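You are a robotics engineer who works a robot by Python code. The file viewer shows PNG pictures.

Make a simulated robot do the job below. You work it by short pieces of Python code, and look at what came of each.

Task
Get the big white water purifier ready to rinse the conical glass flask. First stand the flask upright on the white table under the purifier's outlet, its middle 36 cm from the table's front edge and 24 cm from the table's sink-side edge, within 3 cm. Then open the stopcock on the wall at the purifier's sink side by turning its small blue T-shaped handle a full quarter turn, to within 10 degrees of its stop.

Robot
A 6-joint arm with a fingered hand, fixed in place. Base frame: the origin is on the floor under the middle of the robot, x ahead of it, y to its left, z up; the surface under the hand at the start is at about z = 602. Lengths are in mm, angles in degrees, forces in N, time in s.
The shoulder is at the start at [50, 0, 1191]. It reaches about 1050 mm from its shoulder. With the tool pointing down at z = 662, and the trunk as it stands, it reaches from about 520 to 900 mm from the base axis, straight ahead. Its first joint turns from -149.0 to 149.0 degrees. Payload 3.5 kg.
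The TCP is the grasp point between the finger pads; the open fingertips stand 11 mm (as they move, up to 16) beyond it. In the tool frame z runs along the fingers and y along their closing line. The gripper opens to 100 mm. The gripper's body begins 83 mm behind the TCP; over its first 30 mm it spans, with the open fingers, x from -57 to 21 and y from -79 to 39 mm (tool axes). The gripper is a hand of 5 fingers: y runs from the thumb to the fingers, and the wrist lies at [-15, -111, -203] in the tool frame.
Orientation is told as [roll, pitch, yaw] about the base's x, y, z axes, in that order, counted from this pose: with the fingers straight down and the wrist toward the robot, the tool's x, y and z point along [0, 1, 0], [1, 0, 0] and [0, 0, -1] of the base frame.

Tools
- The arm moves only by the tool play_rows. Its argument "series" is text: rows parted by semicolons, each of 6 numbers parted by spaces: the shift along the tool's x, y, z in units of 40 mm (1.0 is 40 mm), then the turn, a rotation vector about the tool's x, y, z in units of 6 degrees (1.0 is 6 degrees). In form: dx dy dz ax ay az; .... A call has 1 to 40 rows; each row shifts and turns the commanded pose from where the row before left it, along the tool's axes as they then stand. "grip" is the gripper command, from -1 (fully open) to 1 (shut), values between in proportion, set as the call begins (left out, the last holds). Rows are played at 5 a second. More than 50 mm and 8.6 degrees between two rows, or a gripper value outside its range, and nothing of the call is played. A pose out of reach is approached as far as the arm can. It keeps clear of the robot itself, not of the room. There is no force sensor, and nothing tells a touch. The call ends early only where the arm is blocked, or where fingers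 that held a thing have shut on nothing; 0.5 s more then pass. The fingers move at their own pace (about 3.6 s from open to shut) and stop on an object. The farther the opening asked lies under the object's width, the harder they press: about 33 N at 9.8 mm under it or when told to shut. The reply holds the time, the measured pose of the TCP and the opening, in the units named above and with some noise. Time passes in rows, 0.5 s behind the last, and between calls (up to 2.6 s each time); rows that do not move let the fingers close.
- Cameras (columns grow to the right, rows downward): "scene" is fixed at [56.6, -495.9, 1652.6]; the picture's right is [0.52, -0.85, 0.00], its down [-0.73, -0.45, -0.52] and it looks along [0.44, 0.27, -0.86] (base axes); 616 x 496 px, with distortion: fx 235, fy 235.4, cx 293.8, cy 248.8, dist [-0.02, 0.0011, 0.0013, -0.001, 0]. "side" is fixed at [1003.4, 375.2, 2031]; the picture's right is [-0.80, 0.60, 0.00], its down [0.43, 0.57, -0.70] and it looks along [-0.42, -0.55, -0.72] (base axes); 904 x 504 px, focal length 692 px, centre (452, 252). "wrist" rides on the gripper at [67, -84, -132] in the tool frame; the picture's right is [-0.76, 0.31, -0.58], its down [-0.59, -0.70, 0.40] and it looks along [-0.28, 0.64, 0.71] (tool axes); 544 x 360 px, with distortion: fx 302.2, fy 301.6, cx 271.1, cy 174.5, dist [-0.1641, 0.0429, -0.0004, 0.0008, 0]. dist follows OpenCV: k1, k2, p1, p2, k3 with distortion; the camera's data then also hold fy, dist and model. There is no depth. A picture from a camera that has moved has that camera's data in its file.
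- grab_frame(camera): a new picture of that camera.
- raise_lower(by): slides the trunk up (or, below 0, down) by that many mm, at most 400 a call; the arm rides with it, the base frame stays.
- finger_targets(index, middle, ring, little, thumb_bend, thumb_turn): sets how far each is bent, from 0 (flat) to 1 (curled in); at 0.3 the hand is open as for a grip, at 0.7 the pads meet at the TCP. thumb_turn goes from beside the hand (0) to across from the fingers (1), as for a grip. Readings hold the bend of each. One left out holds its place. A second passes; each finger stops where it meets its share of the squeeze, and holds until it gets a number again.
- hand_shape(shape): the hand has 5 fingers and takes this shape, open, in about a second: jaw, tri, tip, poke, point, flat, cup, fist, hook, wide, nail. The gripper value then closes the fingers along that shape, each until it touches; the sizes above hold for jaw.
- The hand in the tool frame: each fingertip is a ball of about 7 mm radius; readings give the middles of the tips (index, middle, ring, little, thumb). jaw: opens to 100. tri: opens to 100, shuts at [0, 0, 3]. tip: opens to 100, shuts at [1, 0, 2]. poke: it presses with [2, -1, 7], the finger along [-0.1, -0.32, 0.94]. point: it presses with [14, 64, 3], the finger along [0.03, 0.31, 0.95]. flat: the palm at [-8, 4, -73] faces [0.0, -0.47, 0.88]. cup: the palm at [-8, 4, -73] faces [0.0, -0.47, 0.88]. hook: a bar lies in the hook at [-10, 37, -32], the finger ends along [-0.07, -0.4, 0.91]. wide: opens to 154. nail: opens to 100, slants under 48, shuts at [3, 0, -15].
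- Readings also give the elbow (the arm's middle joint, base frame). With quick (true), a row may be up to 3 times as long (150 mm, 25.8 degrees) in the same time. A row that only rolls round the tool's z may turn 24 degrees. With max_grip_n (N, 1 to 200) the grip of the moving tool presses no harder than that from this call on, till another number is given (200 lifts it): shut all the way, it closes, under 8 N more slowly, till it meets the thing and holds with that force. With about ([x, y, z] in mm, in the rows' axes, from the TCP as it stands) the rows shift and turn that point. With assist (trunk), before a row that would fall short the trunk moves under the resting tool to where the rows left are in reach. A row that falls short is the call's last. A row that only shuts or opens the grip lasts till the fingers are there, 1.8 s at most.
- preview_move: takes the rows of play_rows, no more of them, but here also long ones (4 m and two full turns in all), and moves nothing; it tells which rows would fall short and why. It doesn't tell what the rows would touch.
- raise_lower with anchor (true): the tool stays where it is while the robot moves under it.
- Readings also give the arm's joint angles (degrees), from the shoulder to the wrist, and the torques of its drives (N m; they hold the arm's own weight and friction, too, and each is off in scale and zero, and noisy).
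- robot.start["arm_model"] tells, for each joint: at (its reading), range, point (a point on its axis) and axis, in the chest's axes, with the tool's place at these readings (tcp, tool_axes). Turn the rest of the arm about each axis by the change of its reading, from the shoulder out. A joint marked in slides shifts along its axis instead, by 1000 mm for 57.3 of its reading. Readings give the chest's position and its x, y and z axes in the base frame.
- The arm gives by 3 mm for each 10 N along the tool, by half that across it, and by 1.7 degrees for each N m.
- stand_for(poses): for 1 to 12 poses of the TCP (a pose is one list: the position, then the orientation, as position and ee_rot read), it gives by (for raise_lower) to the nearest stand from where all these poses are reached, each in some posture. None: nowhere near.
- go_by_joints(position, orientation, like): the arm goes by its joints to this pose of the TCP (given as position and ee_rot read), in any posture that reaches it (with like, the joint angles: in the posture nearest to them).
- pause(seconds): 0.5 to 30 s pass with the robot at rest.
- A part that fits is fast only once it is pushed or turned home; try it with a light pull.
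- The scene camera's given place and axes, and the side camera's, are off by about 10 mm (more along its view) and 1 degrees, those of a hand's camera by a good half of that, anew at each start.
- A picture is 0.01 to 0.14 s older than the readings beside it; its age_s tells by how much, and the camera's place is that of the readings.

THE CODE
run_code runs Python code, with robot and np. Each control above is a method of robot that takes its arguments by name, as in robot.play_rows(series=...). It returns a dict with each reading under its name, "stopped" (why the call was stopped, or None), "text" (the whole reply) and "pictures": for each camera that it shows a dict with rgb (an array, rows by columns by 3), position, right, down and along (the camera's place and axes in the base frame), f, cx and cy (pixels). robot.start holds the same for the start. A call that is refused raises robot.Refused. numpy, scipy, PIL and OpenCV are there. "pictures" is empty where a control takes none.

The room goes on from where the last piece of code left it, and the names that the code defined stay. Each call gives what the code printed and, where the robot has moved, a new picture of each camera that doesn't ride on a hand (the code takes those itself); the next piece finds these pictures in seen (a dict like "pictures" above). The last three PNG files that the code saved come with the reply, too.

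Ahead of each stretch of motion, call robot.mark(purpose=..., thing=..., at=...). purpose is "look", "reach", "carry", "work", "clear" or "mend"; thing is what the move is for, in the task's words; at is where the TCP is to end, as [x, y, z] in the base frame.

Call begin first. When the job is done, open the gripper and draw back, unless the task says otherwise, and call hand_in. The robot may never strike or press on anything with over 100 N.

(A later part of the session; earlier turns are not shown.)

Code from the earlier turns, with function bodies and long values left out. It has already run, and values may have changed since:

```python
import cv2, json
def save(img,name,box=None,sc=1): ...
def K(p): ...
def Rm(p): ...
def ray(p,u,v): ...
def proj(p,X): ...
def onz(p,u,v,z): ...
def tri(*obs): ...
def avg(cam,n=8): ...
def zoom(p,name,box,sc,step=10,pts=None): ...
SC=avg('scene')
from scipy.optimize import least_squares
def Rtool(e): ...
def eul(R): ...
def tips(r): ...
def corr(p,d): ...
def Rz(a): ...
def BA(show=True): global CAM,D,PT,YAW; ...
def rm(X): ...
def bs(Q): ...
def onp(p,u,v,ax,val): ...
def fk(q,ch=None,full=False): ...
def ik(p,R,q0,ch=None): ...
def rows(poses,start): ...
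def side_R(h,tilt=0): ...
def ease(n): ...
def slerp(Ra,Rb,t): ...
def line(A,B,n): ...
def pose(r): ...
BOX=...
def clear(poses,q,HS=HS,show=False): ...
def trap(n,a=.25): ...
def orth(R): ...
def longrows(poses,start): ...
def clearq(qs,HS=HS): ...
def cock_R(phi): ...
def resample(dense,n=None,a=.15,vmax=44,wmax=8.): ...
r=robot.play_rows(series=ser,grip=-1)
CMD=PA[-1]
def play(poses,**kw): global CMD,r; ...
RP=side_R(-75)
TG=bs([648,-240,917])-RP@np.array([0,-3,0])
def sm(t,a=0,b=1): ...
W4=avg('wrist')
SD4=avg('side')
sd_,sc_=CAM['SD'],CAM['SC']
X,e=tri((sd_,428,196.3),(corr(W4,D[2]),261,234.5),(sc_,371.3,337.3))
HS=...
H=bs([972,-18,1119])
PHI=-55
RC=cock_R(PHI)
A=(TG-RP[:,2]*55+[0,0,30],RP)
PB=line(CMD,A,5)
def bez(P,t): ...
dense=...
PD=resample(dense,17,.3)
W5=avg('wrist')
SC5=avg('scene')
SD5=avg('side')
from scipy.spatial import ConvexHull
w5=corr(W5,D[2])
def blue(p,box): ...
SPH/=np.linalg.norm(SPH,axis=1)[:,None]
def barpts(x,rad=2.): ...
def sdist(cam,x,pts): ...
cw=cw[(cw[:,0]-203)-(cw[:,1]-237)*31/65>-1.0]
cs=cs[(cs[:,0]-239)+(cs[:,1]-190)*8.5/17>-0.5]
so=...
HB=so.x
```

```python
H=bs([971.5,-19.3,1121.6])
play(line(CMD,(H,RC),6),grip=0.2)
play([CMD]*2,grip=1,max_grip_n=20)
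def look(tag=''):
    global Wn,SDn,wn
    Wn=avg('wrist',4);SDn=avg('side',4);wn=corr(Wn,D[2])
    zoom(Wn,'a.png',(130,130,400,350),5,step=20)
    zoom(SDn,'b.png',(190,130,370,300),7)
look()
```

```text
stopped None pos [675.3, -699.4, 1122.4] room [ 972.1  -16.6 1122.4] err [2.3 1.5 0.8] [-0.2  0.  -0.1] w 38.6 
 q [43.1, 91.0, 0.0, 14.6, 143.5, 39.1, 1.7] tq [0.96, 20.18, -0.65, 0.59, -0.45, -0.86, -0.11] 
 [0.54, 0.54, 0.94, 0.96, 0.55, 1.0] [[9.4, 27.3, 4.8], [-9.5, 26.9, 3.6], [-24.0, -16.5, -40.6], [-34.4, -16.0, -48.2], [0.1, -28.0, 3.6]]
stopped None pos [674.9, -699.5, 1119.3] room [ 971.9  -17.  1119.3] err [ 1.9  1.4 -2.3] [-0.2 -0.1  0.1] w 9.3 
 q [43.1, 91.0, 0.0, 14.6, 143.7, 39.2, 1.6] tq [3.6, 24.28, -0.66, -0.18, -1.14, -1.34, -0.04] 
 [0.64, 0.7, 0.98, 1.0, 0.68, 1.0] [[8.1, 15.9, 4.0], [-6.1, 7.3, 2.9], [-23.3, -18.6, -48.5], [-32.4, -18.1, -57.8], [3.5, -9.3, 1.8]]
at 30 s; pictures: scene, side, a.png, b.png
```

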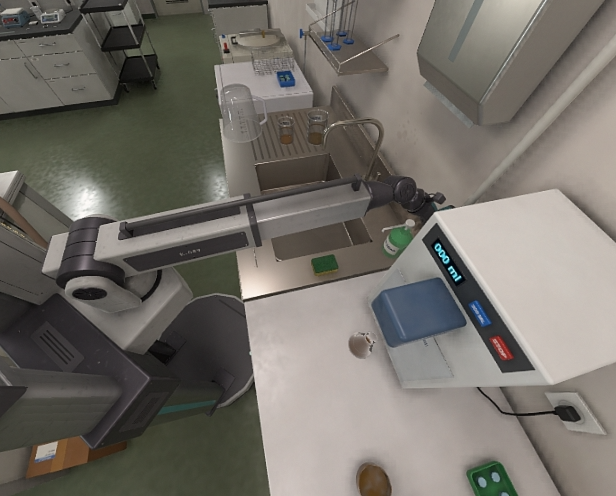

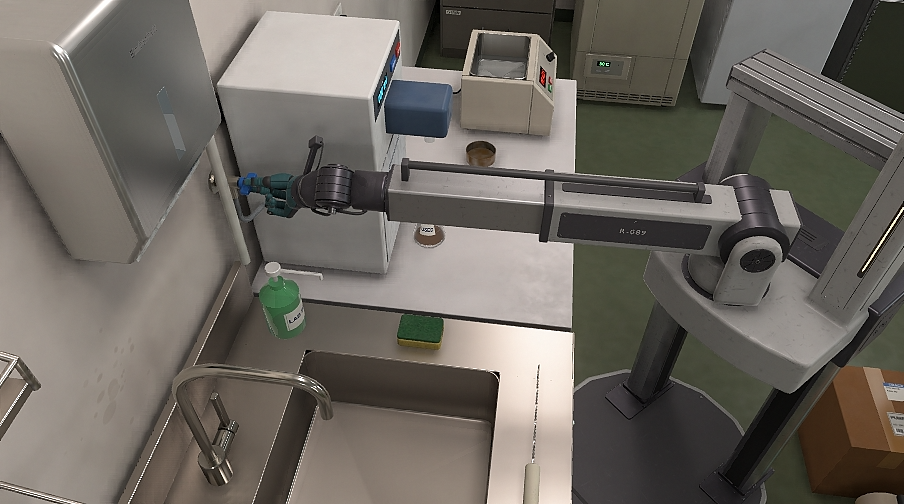

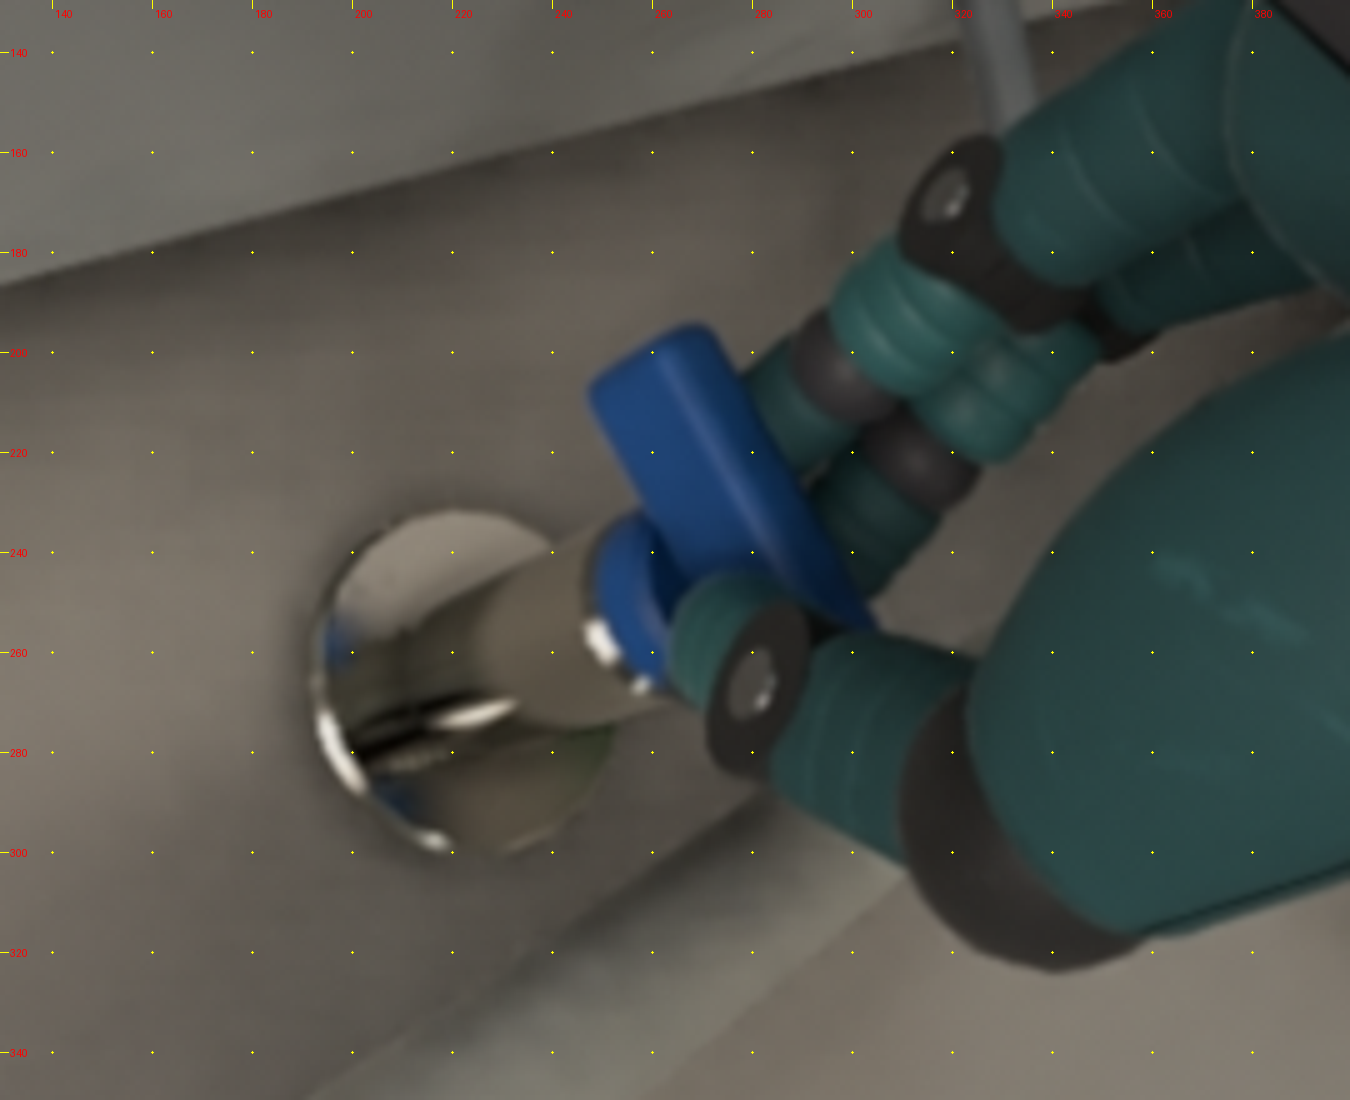

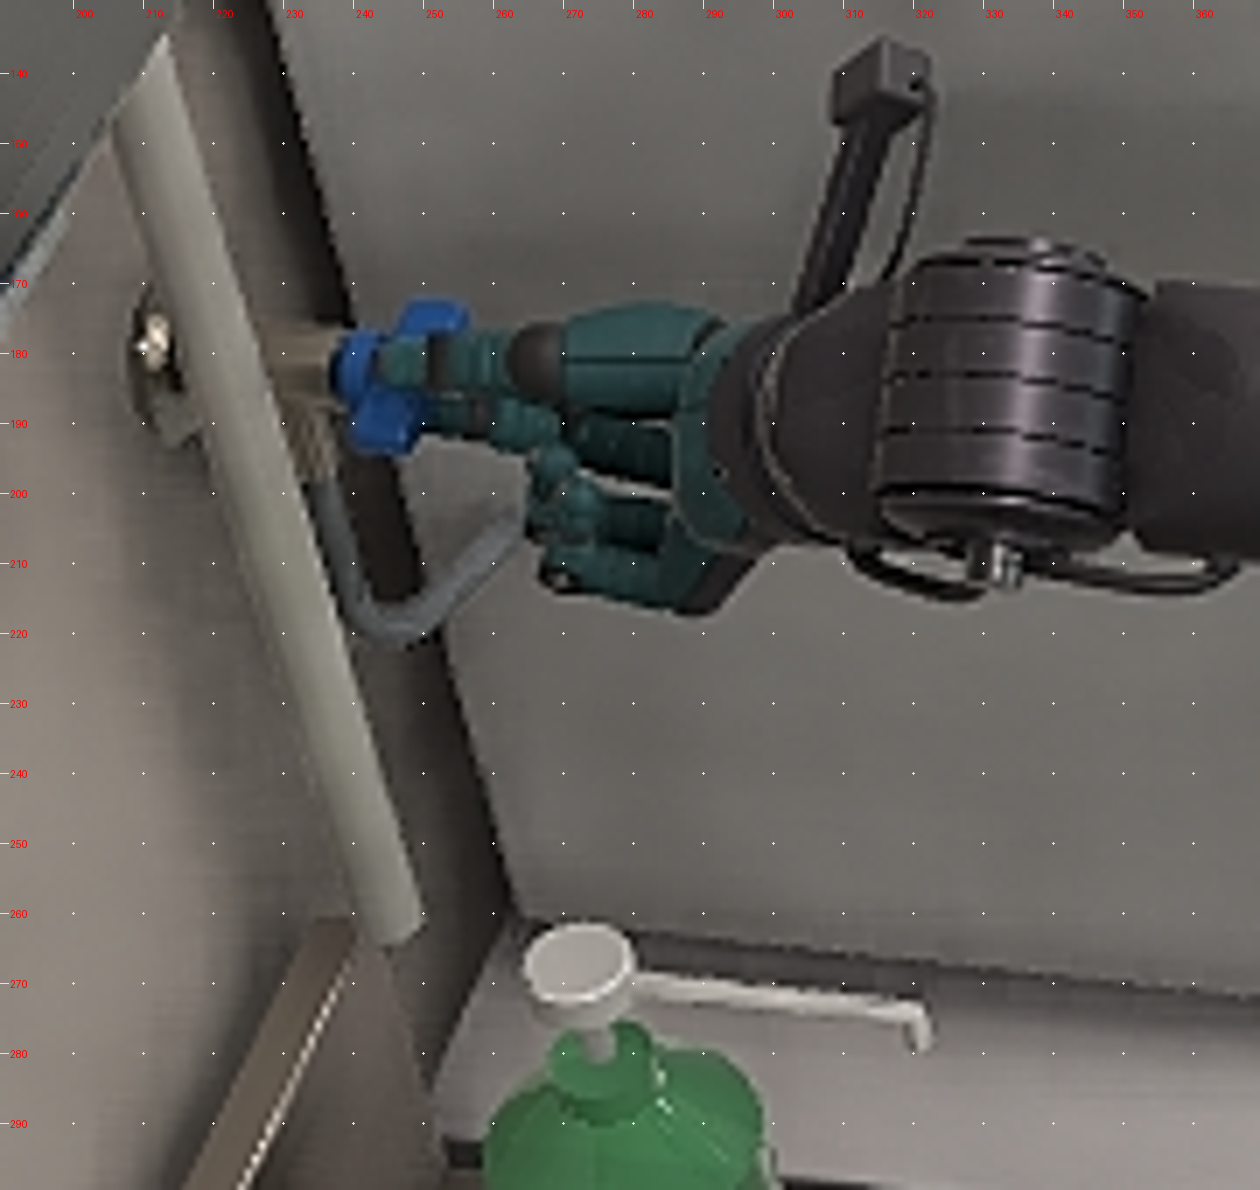

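```python
robot.mark(purpose='work',thing='blue T-shaped handle of the stopcock',at=[float(v) for v in H.round()])
H2=bs([971.5,-20,1121.6])
PT_=[(H+(H2-H)*t,cock_R(-55+77*t)) for t in trap(18,.25)]
pv=robot.preview_move(series=rows(PT_,CMD))['text'];print(pv)
assert pv.startswith('every')
play(PT_)
look()
```

```text
every row is in reach
fingertips at the last pose, as now bent (base frame): [[667.0, -711.0, 1135.0], [669.0, -708.0, 1119.0], [645.0, -659.0, 1093.0], [635.0, -656.0, 1085.0], [682.0, -694.0, 1121.0]]
stopped None pos [673.4, -700.8, 1119.9] room [ 971.7  -18.9 1119.9] err [ 0.9  0.6 -1.7] [ 0.  -0.5  0.3] w 8.1 
 q [41.5, 80.4, 0.0, 15.1, 60.7, 44.4, 10.3] tq [-0.38, 29.75, -0.61, -8.22, -2.05, 1.68, 0.27] 
 [0.65, 0.7, 1.0, 1.0, 0.67, 1.0] [[7.6, 13.8, 3.1], [-9.6, 6.5, 3.0], [-22.4, -19.5, -54.9], [-32.0, -16.3, -63.2], [-0.8, -9.9, 2.6]]
at 34 s; pictures: scene, side, a.png, b.png
```

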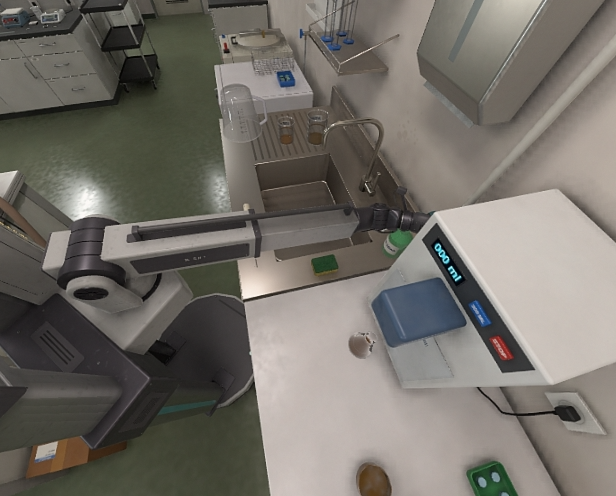

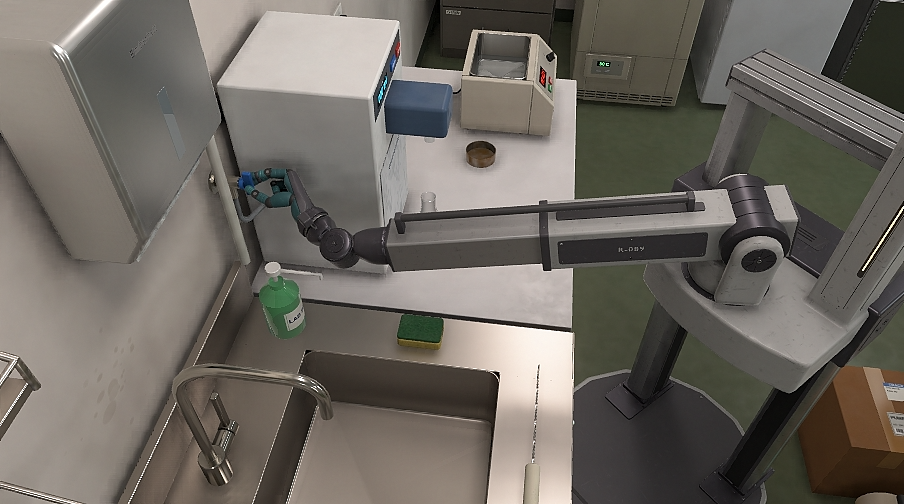

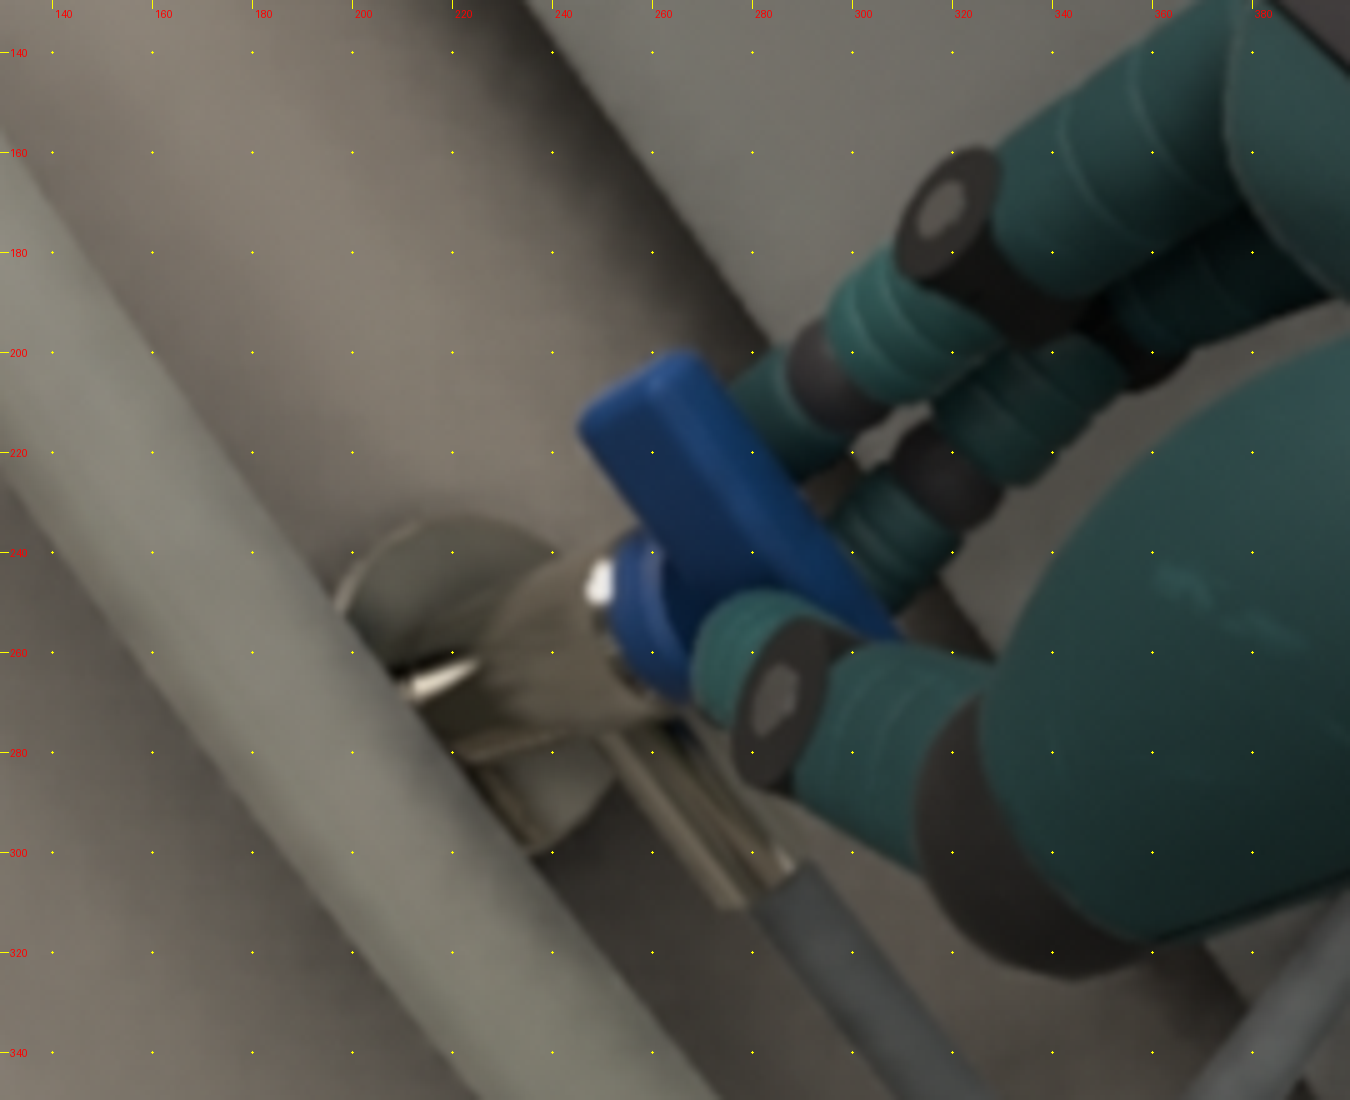

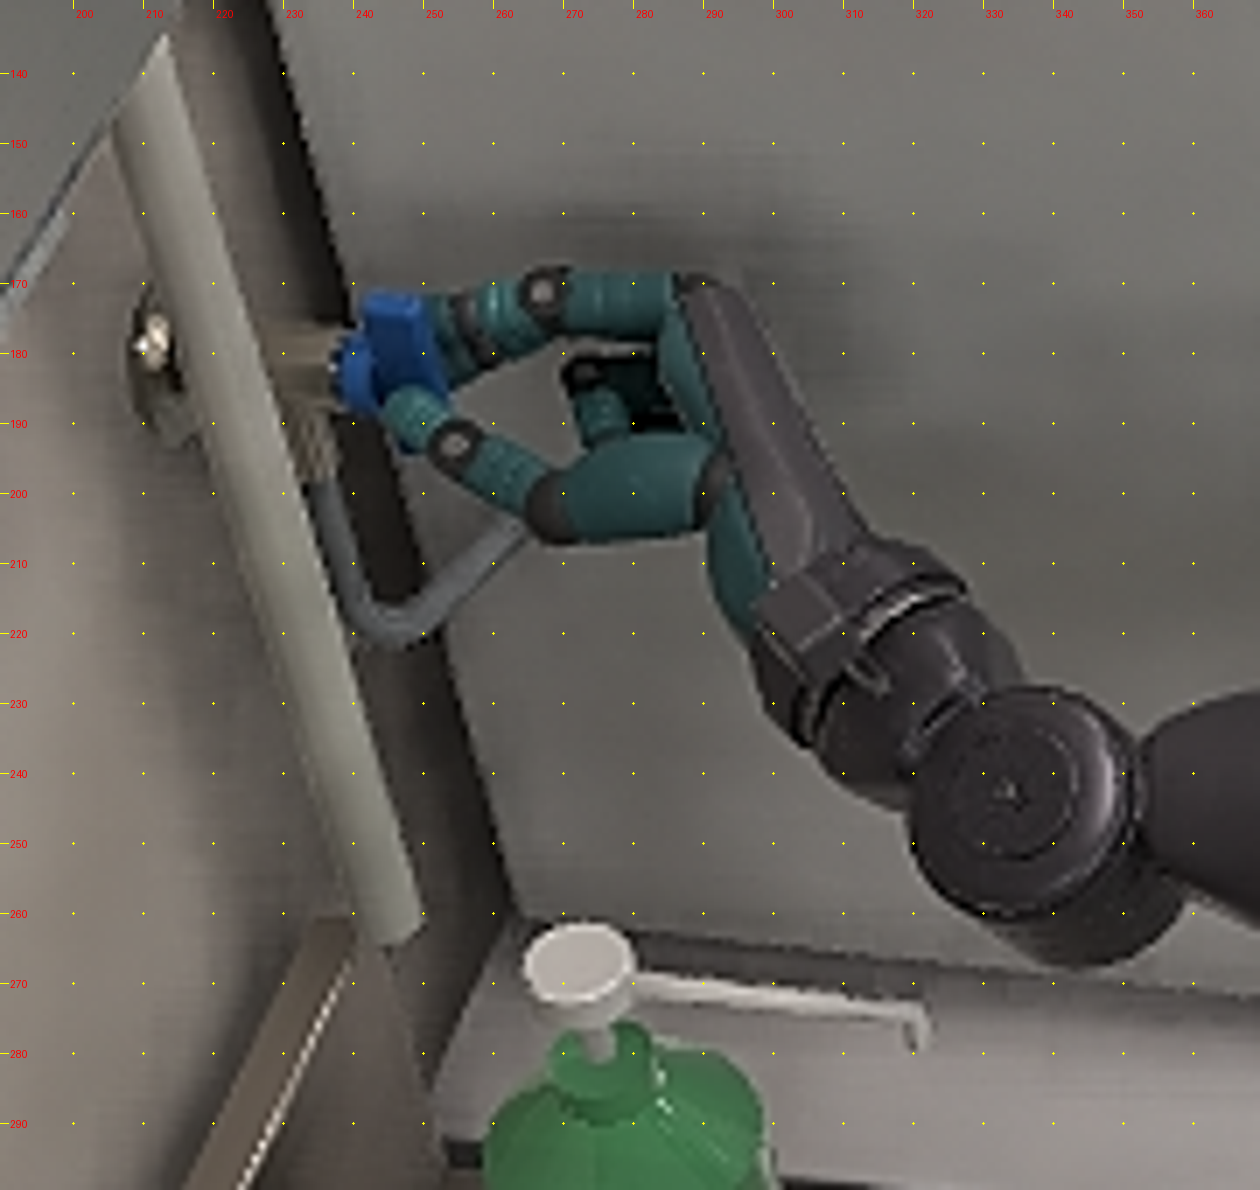

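```python
def ang(c,u1,u2,a):
    d=onp(c,*u1,0,a)-onp(c,*u2,0,a);return round(np.degrees(np.arctan2(d[2],-d[1])),1)
cw=blue(Wn,(235,190,320,275))
def edge(c,p1,p2,tol=2):
    p1=np.array(p1,float);d=np.array(p2)-p1;L=np.linalg.norm(d);d/=L;n=np.array([-d[1],d[0]])
    t=(c-p1)@d;e=(c-p1)@n;m=(t>0)&(t<L)&(abs(e)<tol);k=np.polyfit(t[m],e[m],1)
    return p1+n*k[1],p1+d*L+n*np.polyval(k,L)
print('front edge',ang(wn,*edge(cw,(271,203),(307,254)),965),'rear edge',ang(wn,*edge(cw,(246,218),(257,234)),981))
print('pipe',ang(wn,(130,155),(274,349),1009),'purifier edge',ang(wn,(235,130),(283,197),1026))
```

```text
front edge 89.0 rear edge 90.0
pipe 89.8 purifier edge 89.8
at 34 s; pictures: none, as the robot has not moved
```

```python
E=bs([745,25,1140])
robot.mark(purpose='clear',thing='blue T-shaped handle of the stopcock',at=[float(v) for v in E.round()])
R_=CMD[1]
dense=[(bez([H2,H2-R_[:,2]*130,E],t),R_) for t in np.linspace(0,1,51)]
PE=resample(dense,11,.4)
HS2=[([9,25,4],9),([-9,25,4],9),([0,-26,3],10),([0,-36,-20],11),([0,-36,-55],14),([10,38,-40],12),([-10,48,-40],12)]+HS[7:]
pv=robot.preview_move(series=rows(PE,CMD))['text'];print(pv,clear(PE,r['joint angles'],HS2))
assert pv.startswith('every')
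play([CMD],grip=0.3)
play(PE)
W6=avg('wrist');SC6=avg('scene');SD6=avg('side');w6=corr(W6,D[2])
zoom(W6,'a.png',(0,0,544,360),3,step=20)
zoom(SD6,'b.png',(190,120,480,350),5)
save(np.clip(np.abs(SC6['rgb']-SC['rgb'])*3,0,255),'c.png',sc=2)
```

```text
every row is in reach
fingertips at the last pose, as now bent (base frame): [[540.0, -517.0, 1153.0], [540.0, -517.0, 1134.0], [512.0, -463.0, 1111.0], [503.0, -461.0, 1104.0], [552.0, -503.0, 1135.0]] {'pur': (11, 1, 6), 'blue': (130, 5, 11), 'soap': (102, 0, 13), 'pump': (37, 0, 14), 'pipe': (13, 0, 2), 'wall': (59, 0, 2)}
stopped None pos [673.5, -700.5, 1121.5] room [ 971.6  -18.7 1121.5] err [ 1.   0.9 -0.1] [ 0.  -0.3  0.2] w 34.0 
 q [41.5, 80.4, 0.0, 15.1, 60.4, 44.4, 10.4] tq [0.88, 19.53, -0.87, -4.91, -0.8, 0.56, -0.03] 
 [0.55, 0.56, 0.93, 0.96, 0.56, 1.0] [[8.3, 25.3, 4.1], [-8.8, 24.0, 3.9], [-24.5, -17.4, -40.0], [-33.1, -16.1, -48.7], [-0.6, -25.3, 3.4]]
stopped None pos [543.9, -508.1, 1140.2] room [ 743.9   25.6 1140.2] err [-0.3  1.3  0.2] [ 0.  -0.2  0.2] w 34.0 
 q [35.0, 78.3, 0.0, 2.6, 62.7, 51.0, 8.8] tq [0.96, 14.33, -0.7, -5.82, -0.83, 0.48, -0.12] 
 [0.55, 0.56, 0.93, 0.96, 0.56, 1.0] [[8.3, 25.3, 4.1], [-8.8, 24.0, 3.9], [-24.5, -17.4, -40.0], [-33.1, -16.1, -48.7], [-0.6, -25.3, 3.4]]
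at 40 s; pictures: scene, side, a.png, b.png, c.png
```

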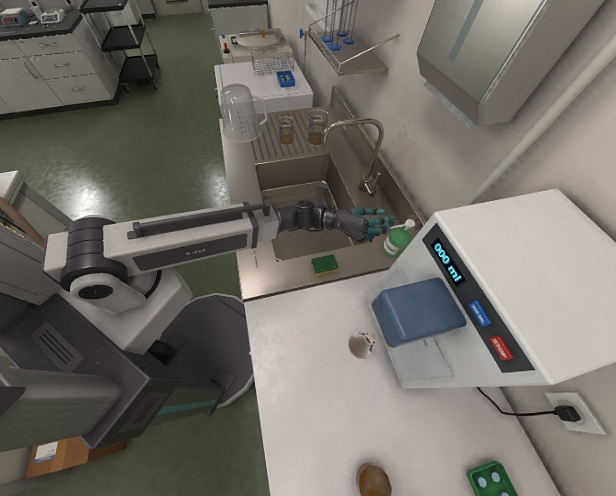

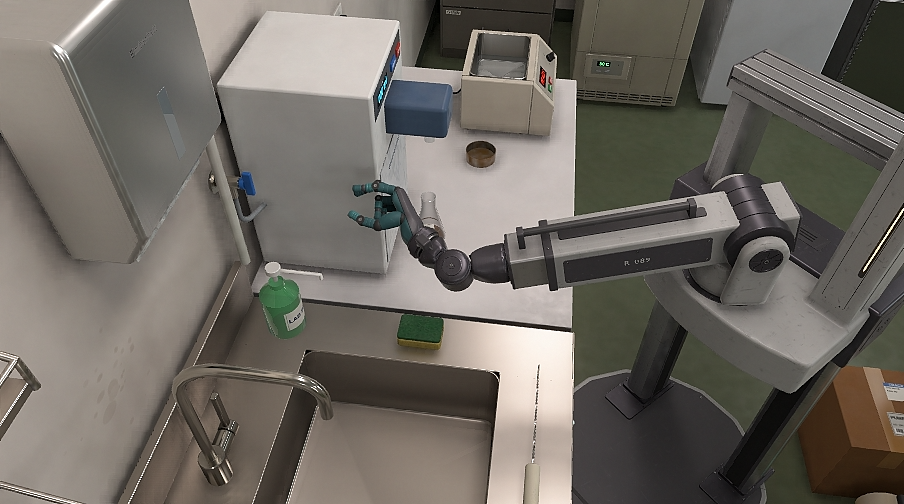

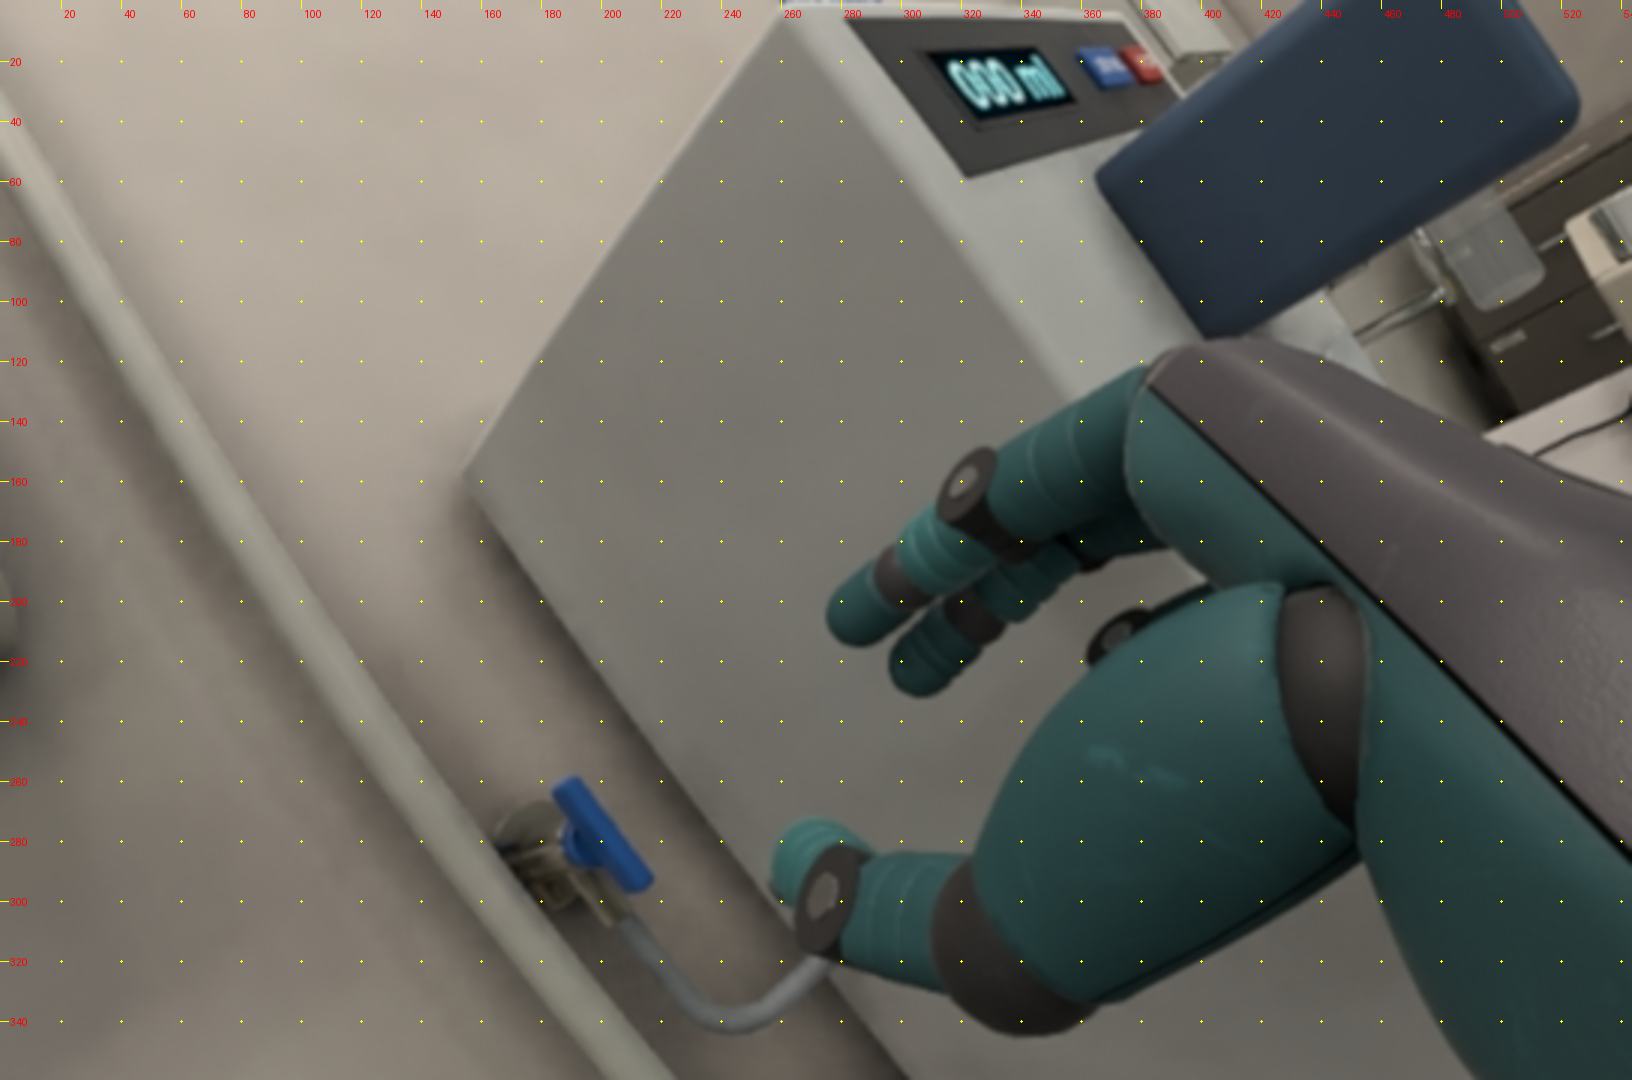

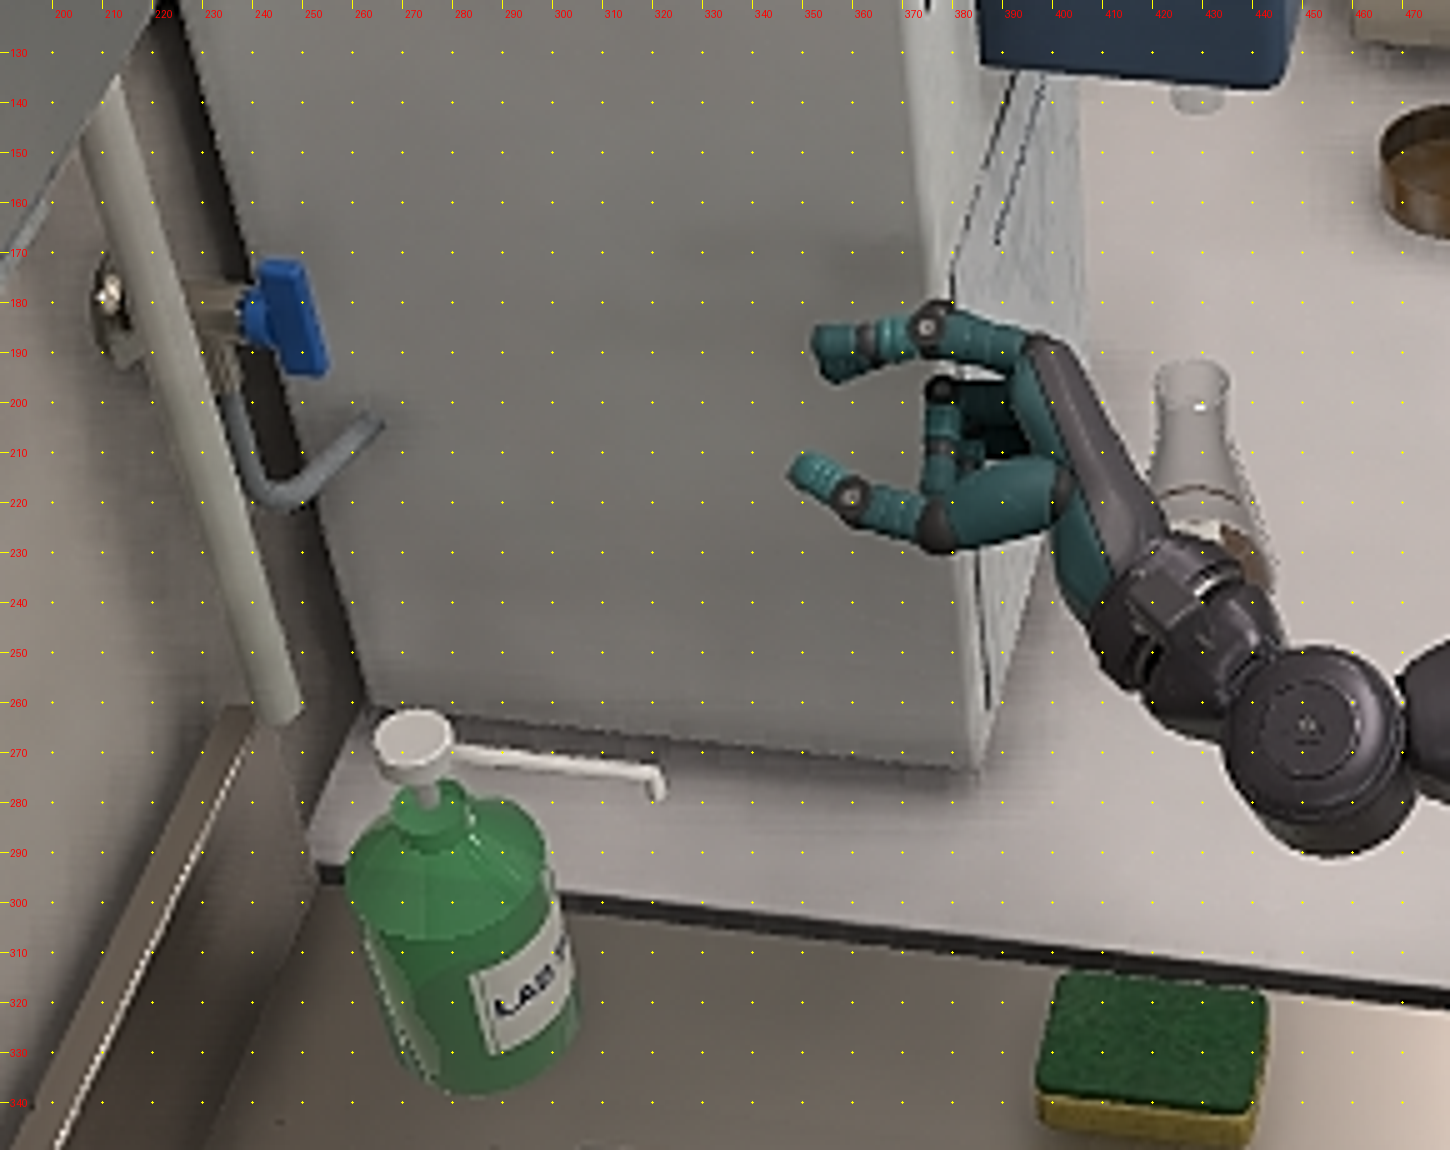

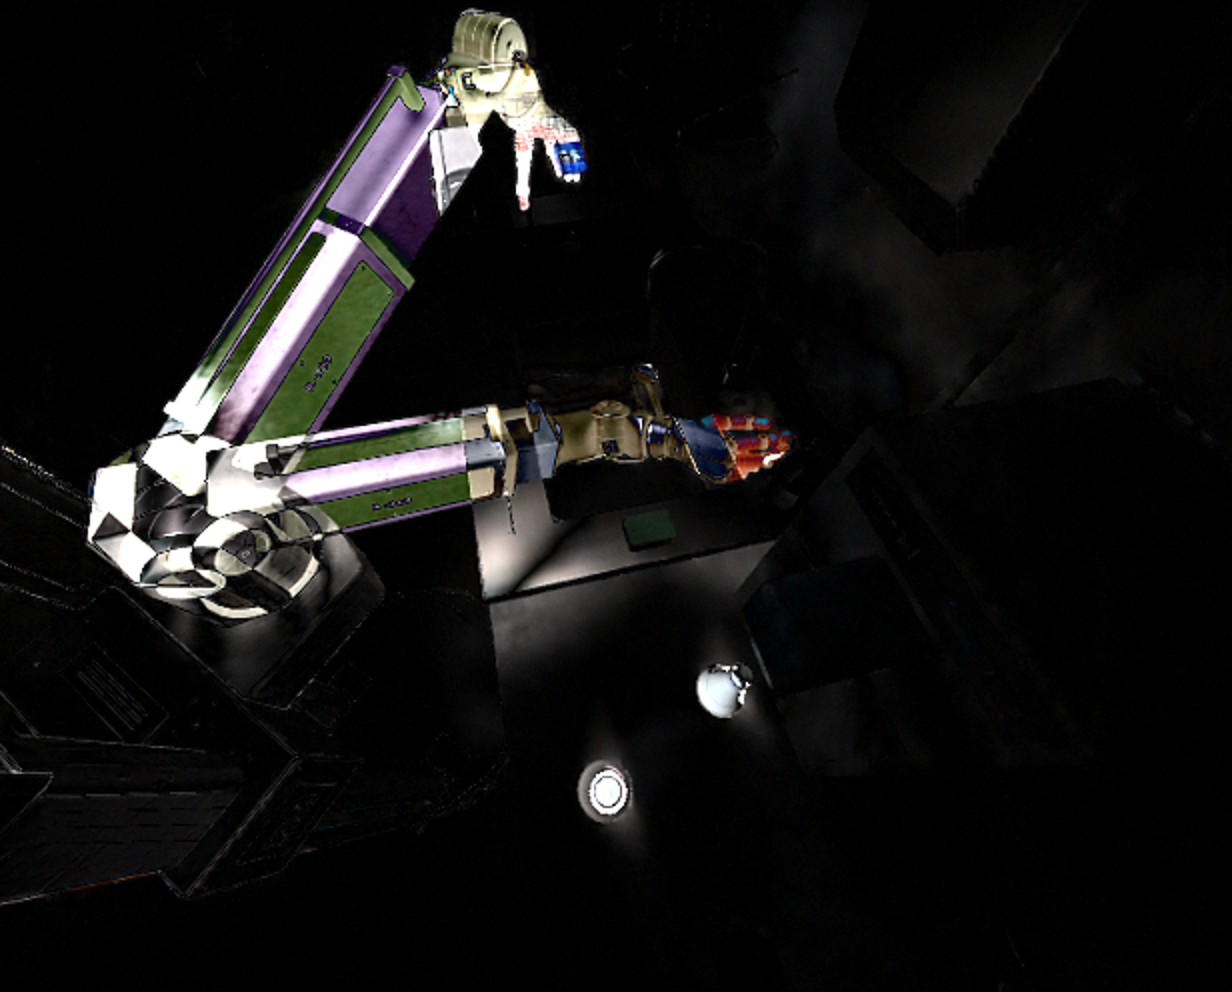

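```python
cw=blue(W6,(178,252,224,302))
print('handle',ang(w6,*edge(cw,(193.5,261),(216,290)),965))
print('outlet',rm(tri((w6,504,95.5),(sd_,429.3,139.5))[0])-rm(PT['tabcorner']))
print('flask',rm(tri((sd_,428,196.3),(sc_,371.3,337.3))[0])-rm(PT['tabcorner']))
print('flask region change since release',np.abs(SD6['rgb'][190:205,422:434]-SD4['rgb'][190:205,422:434]).mean(),np.abs(SC6['rgb'][328:360,347:378]-SC5['rgb'][328:360,347:378]).mean())
```

```text
handle 89.9
outlet [ 352.91180581 -242.42203813  296.17324198]
flask [ 359.13327645 -240.01510997  131.77324198]
flask region change since release 2.745601851851852 0.7745295698924731
at 40 s; pictures: none, as the robot has not moved
```

Request:
hand_in()

```text
Handed in.
```

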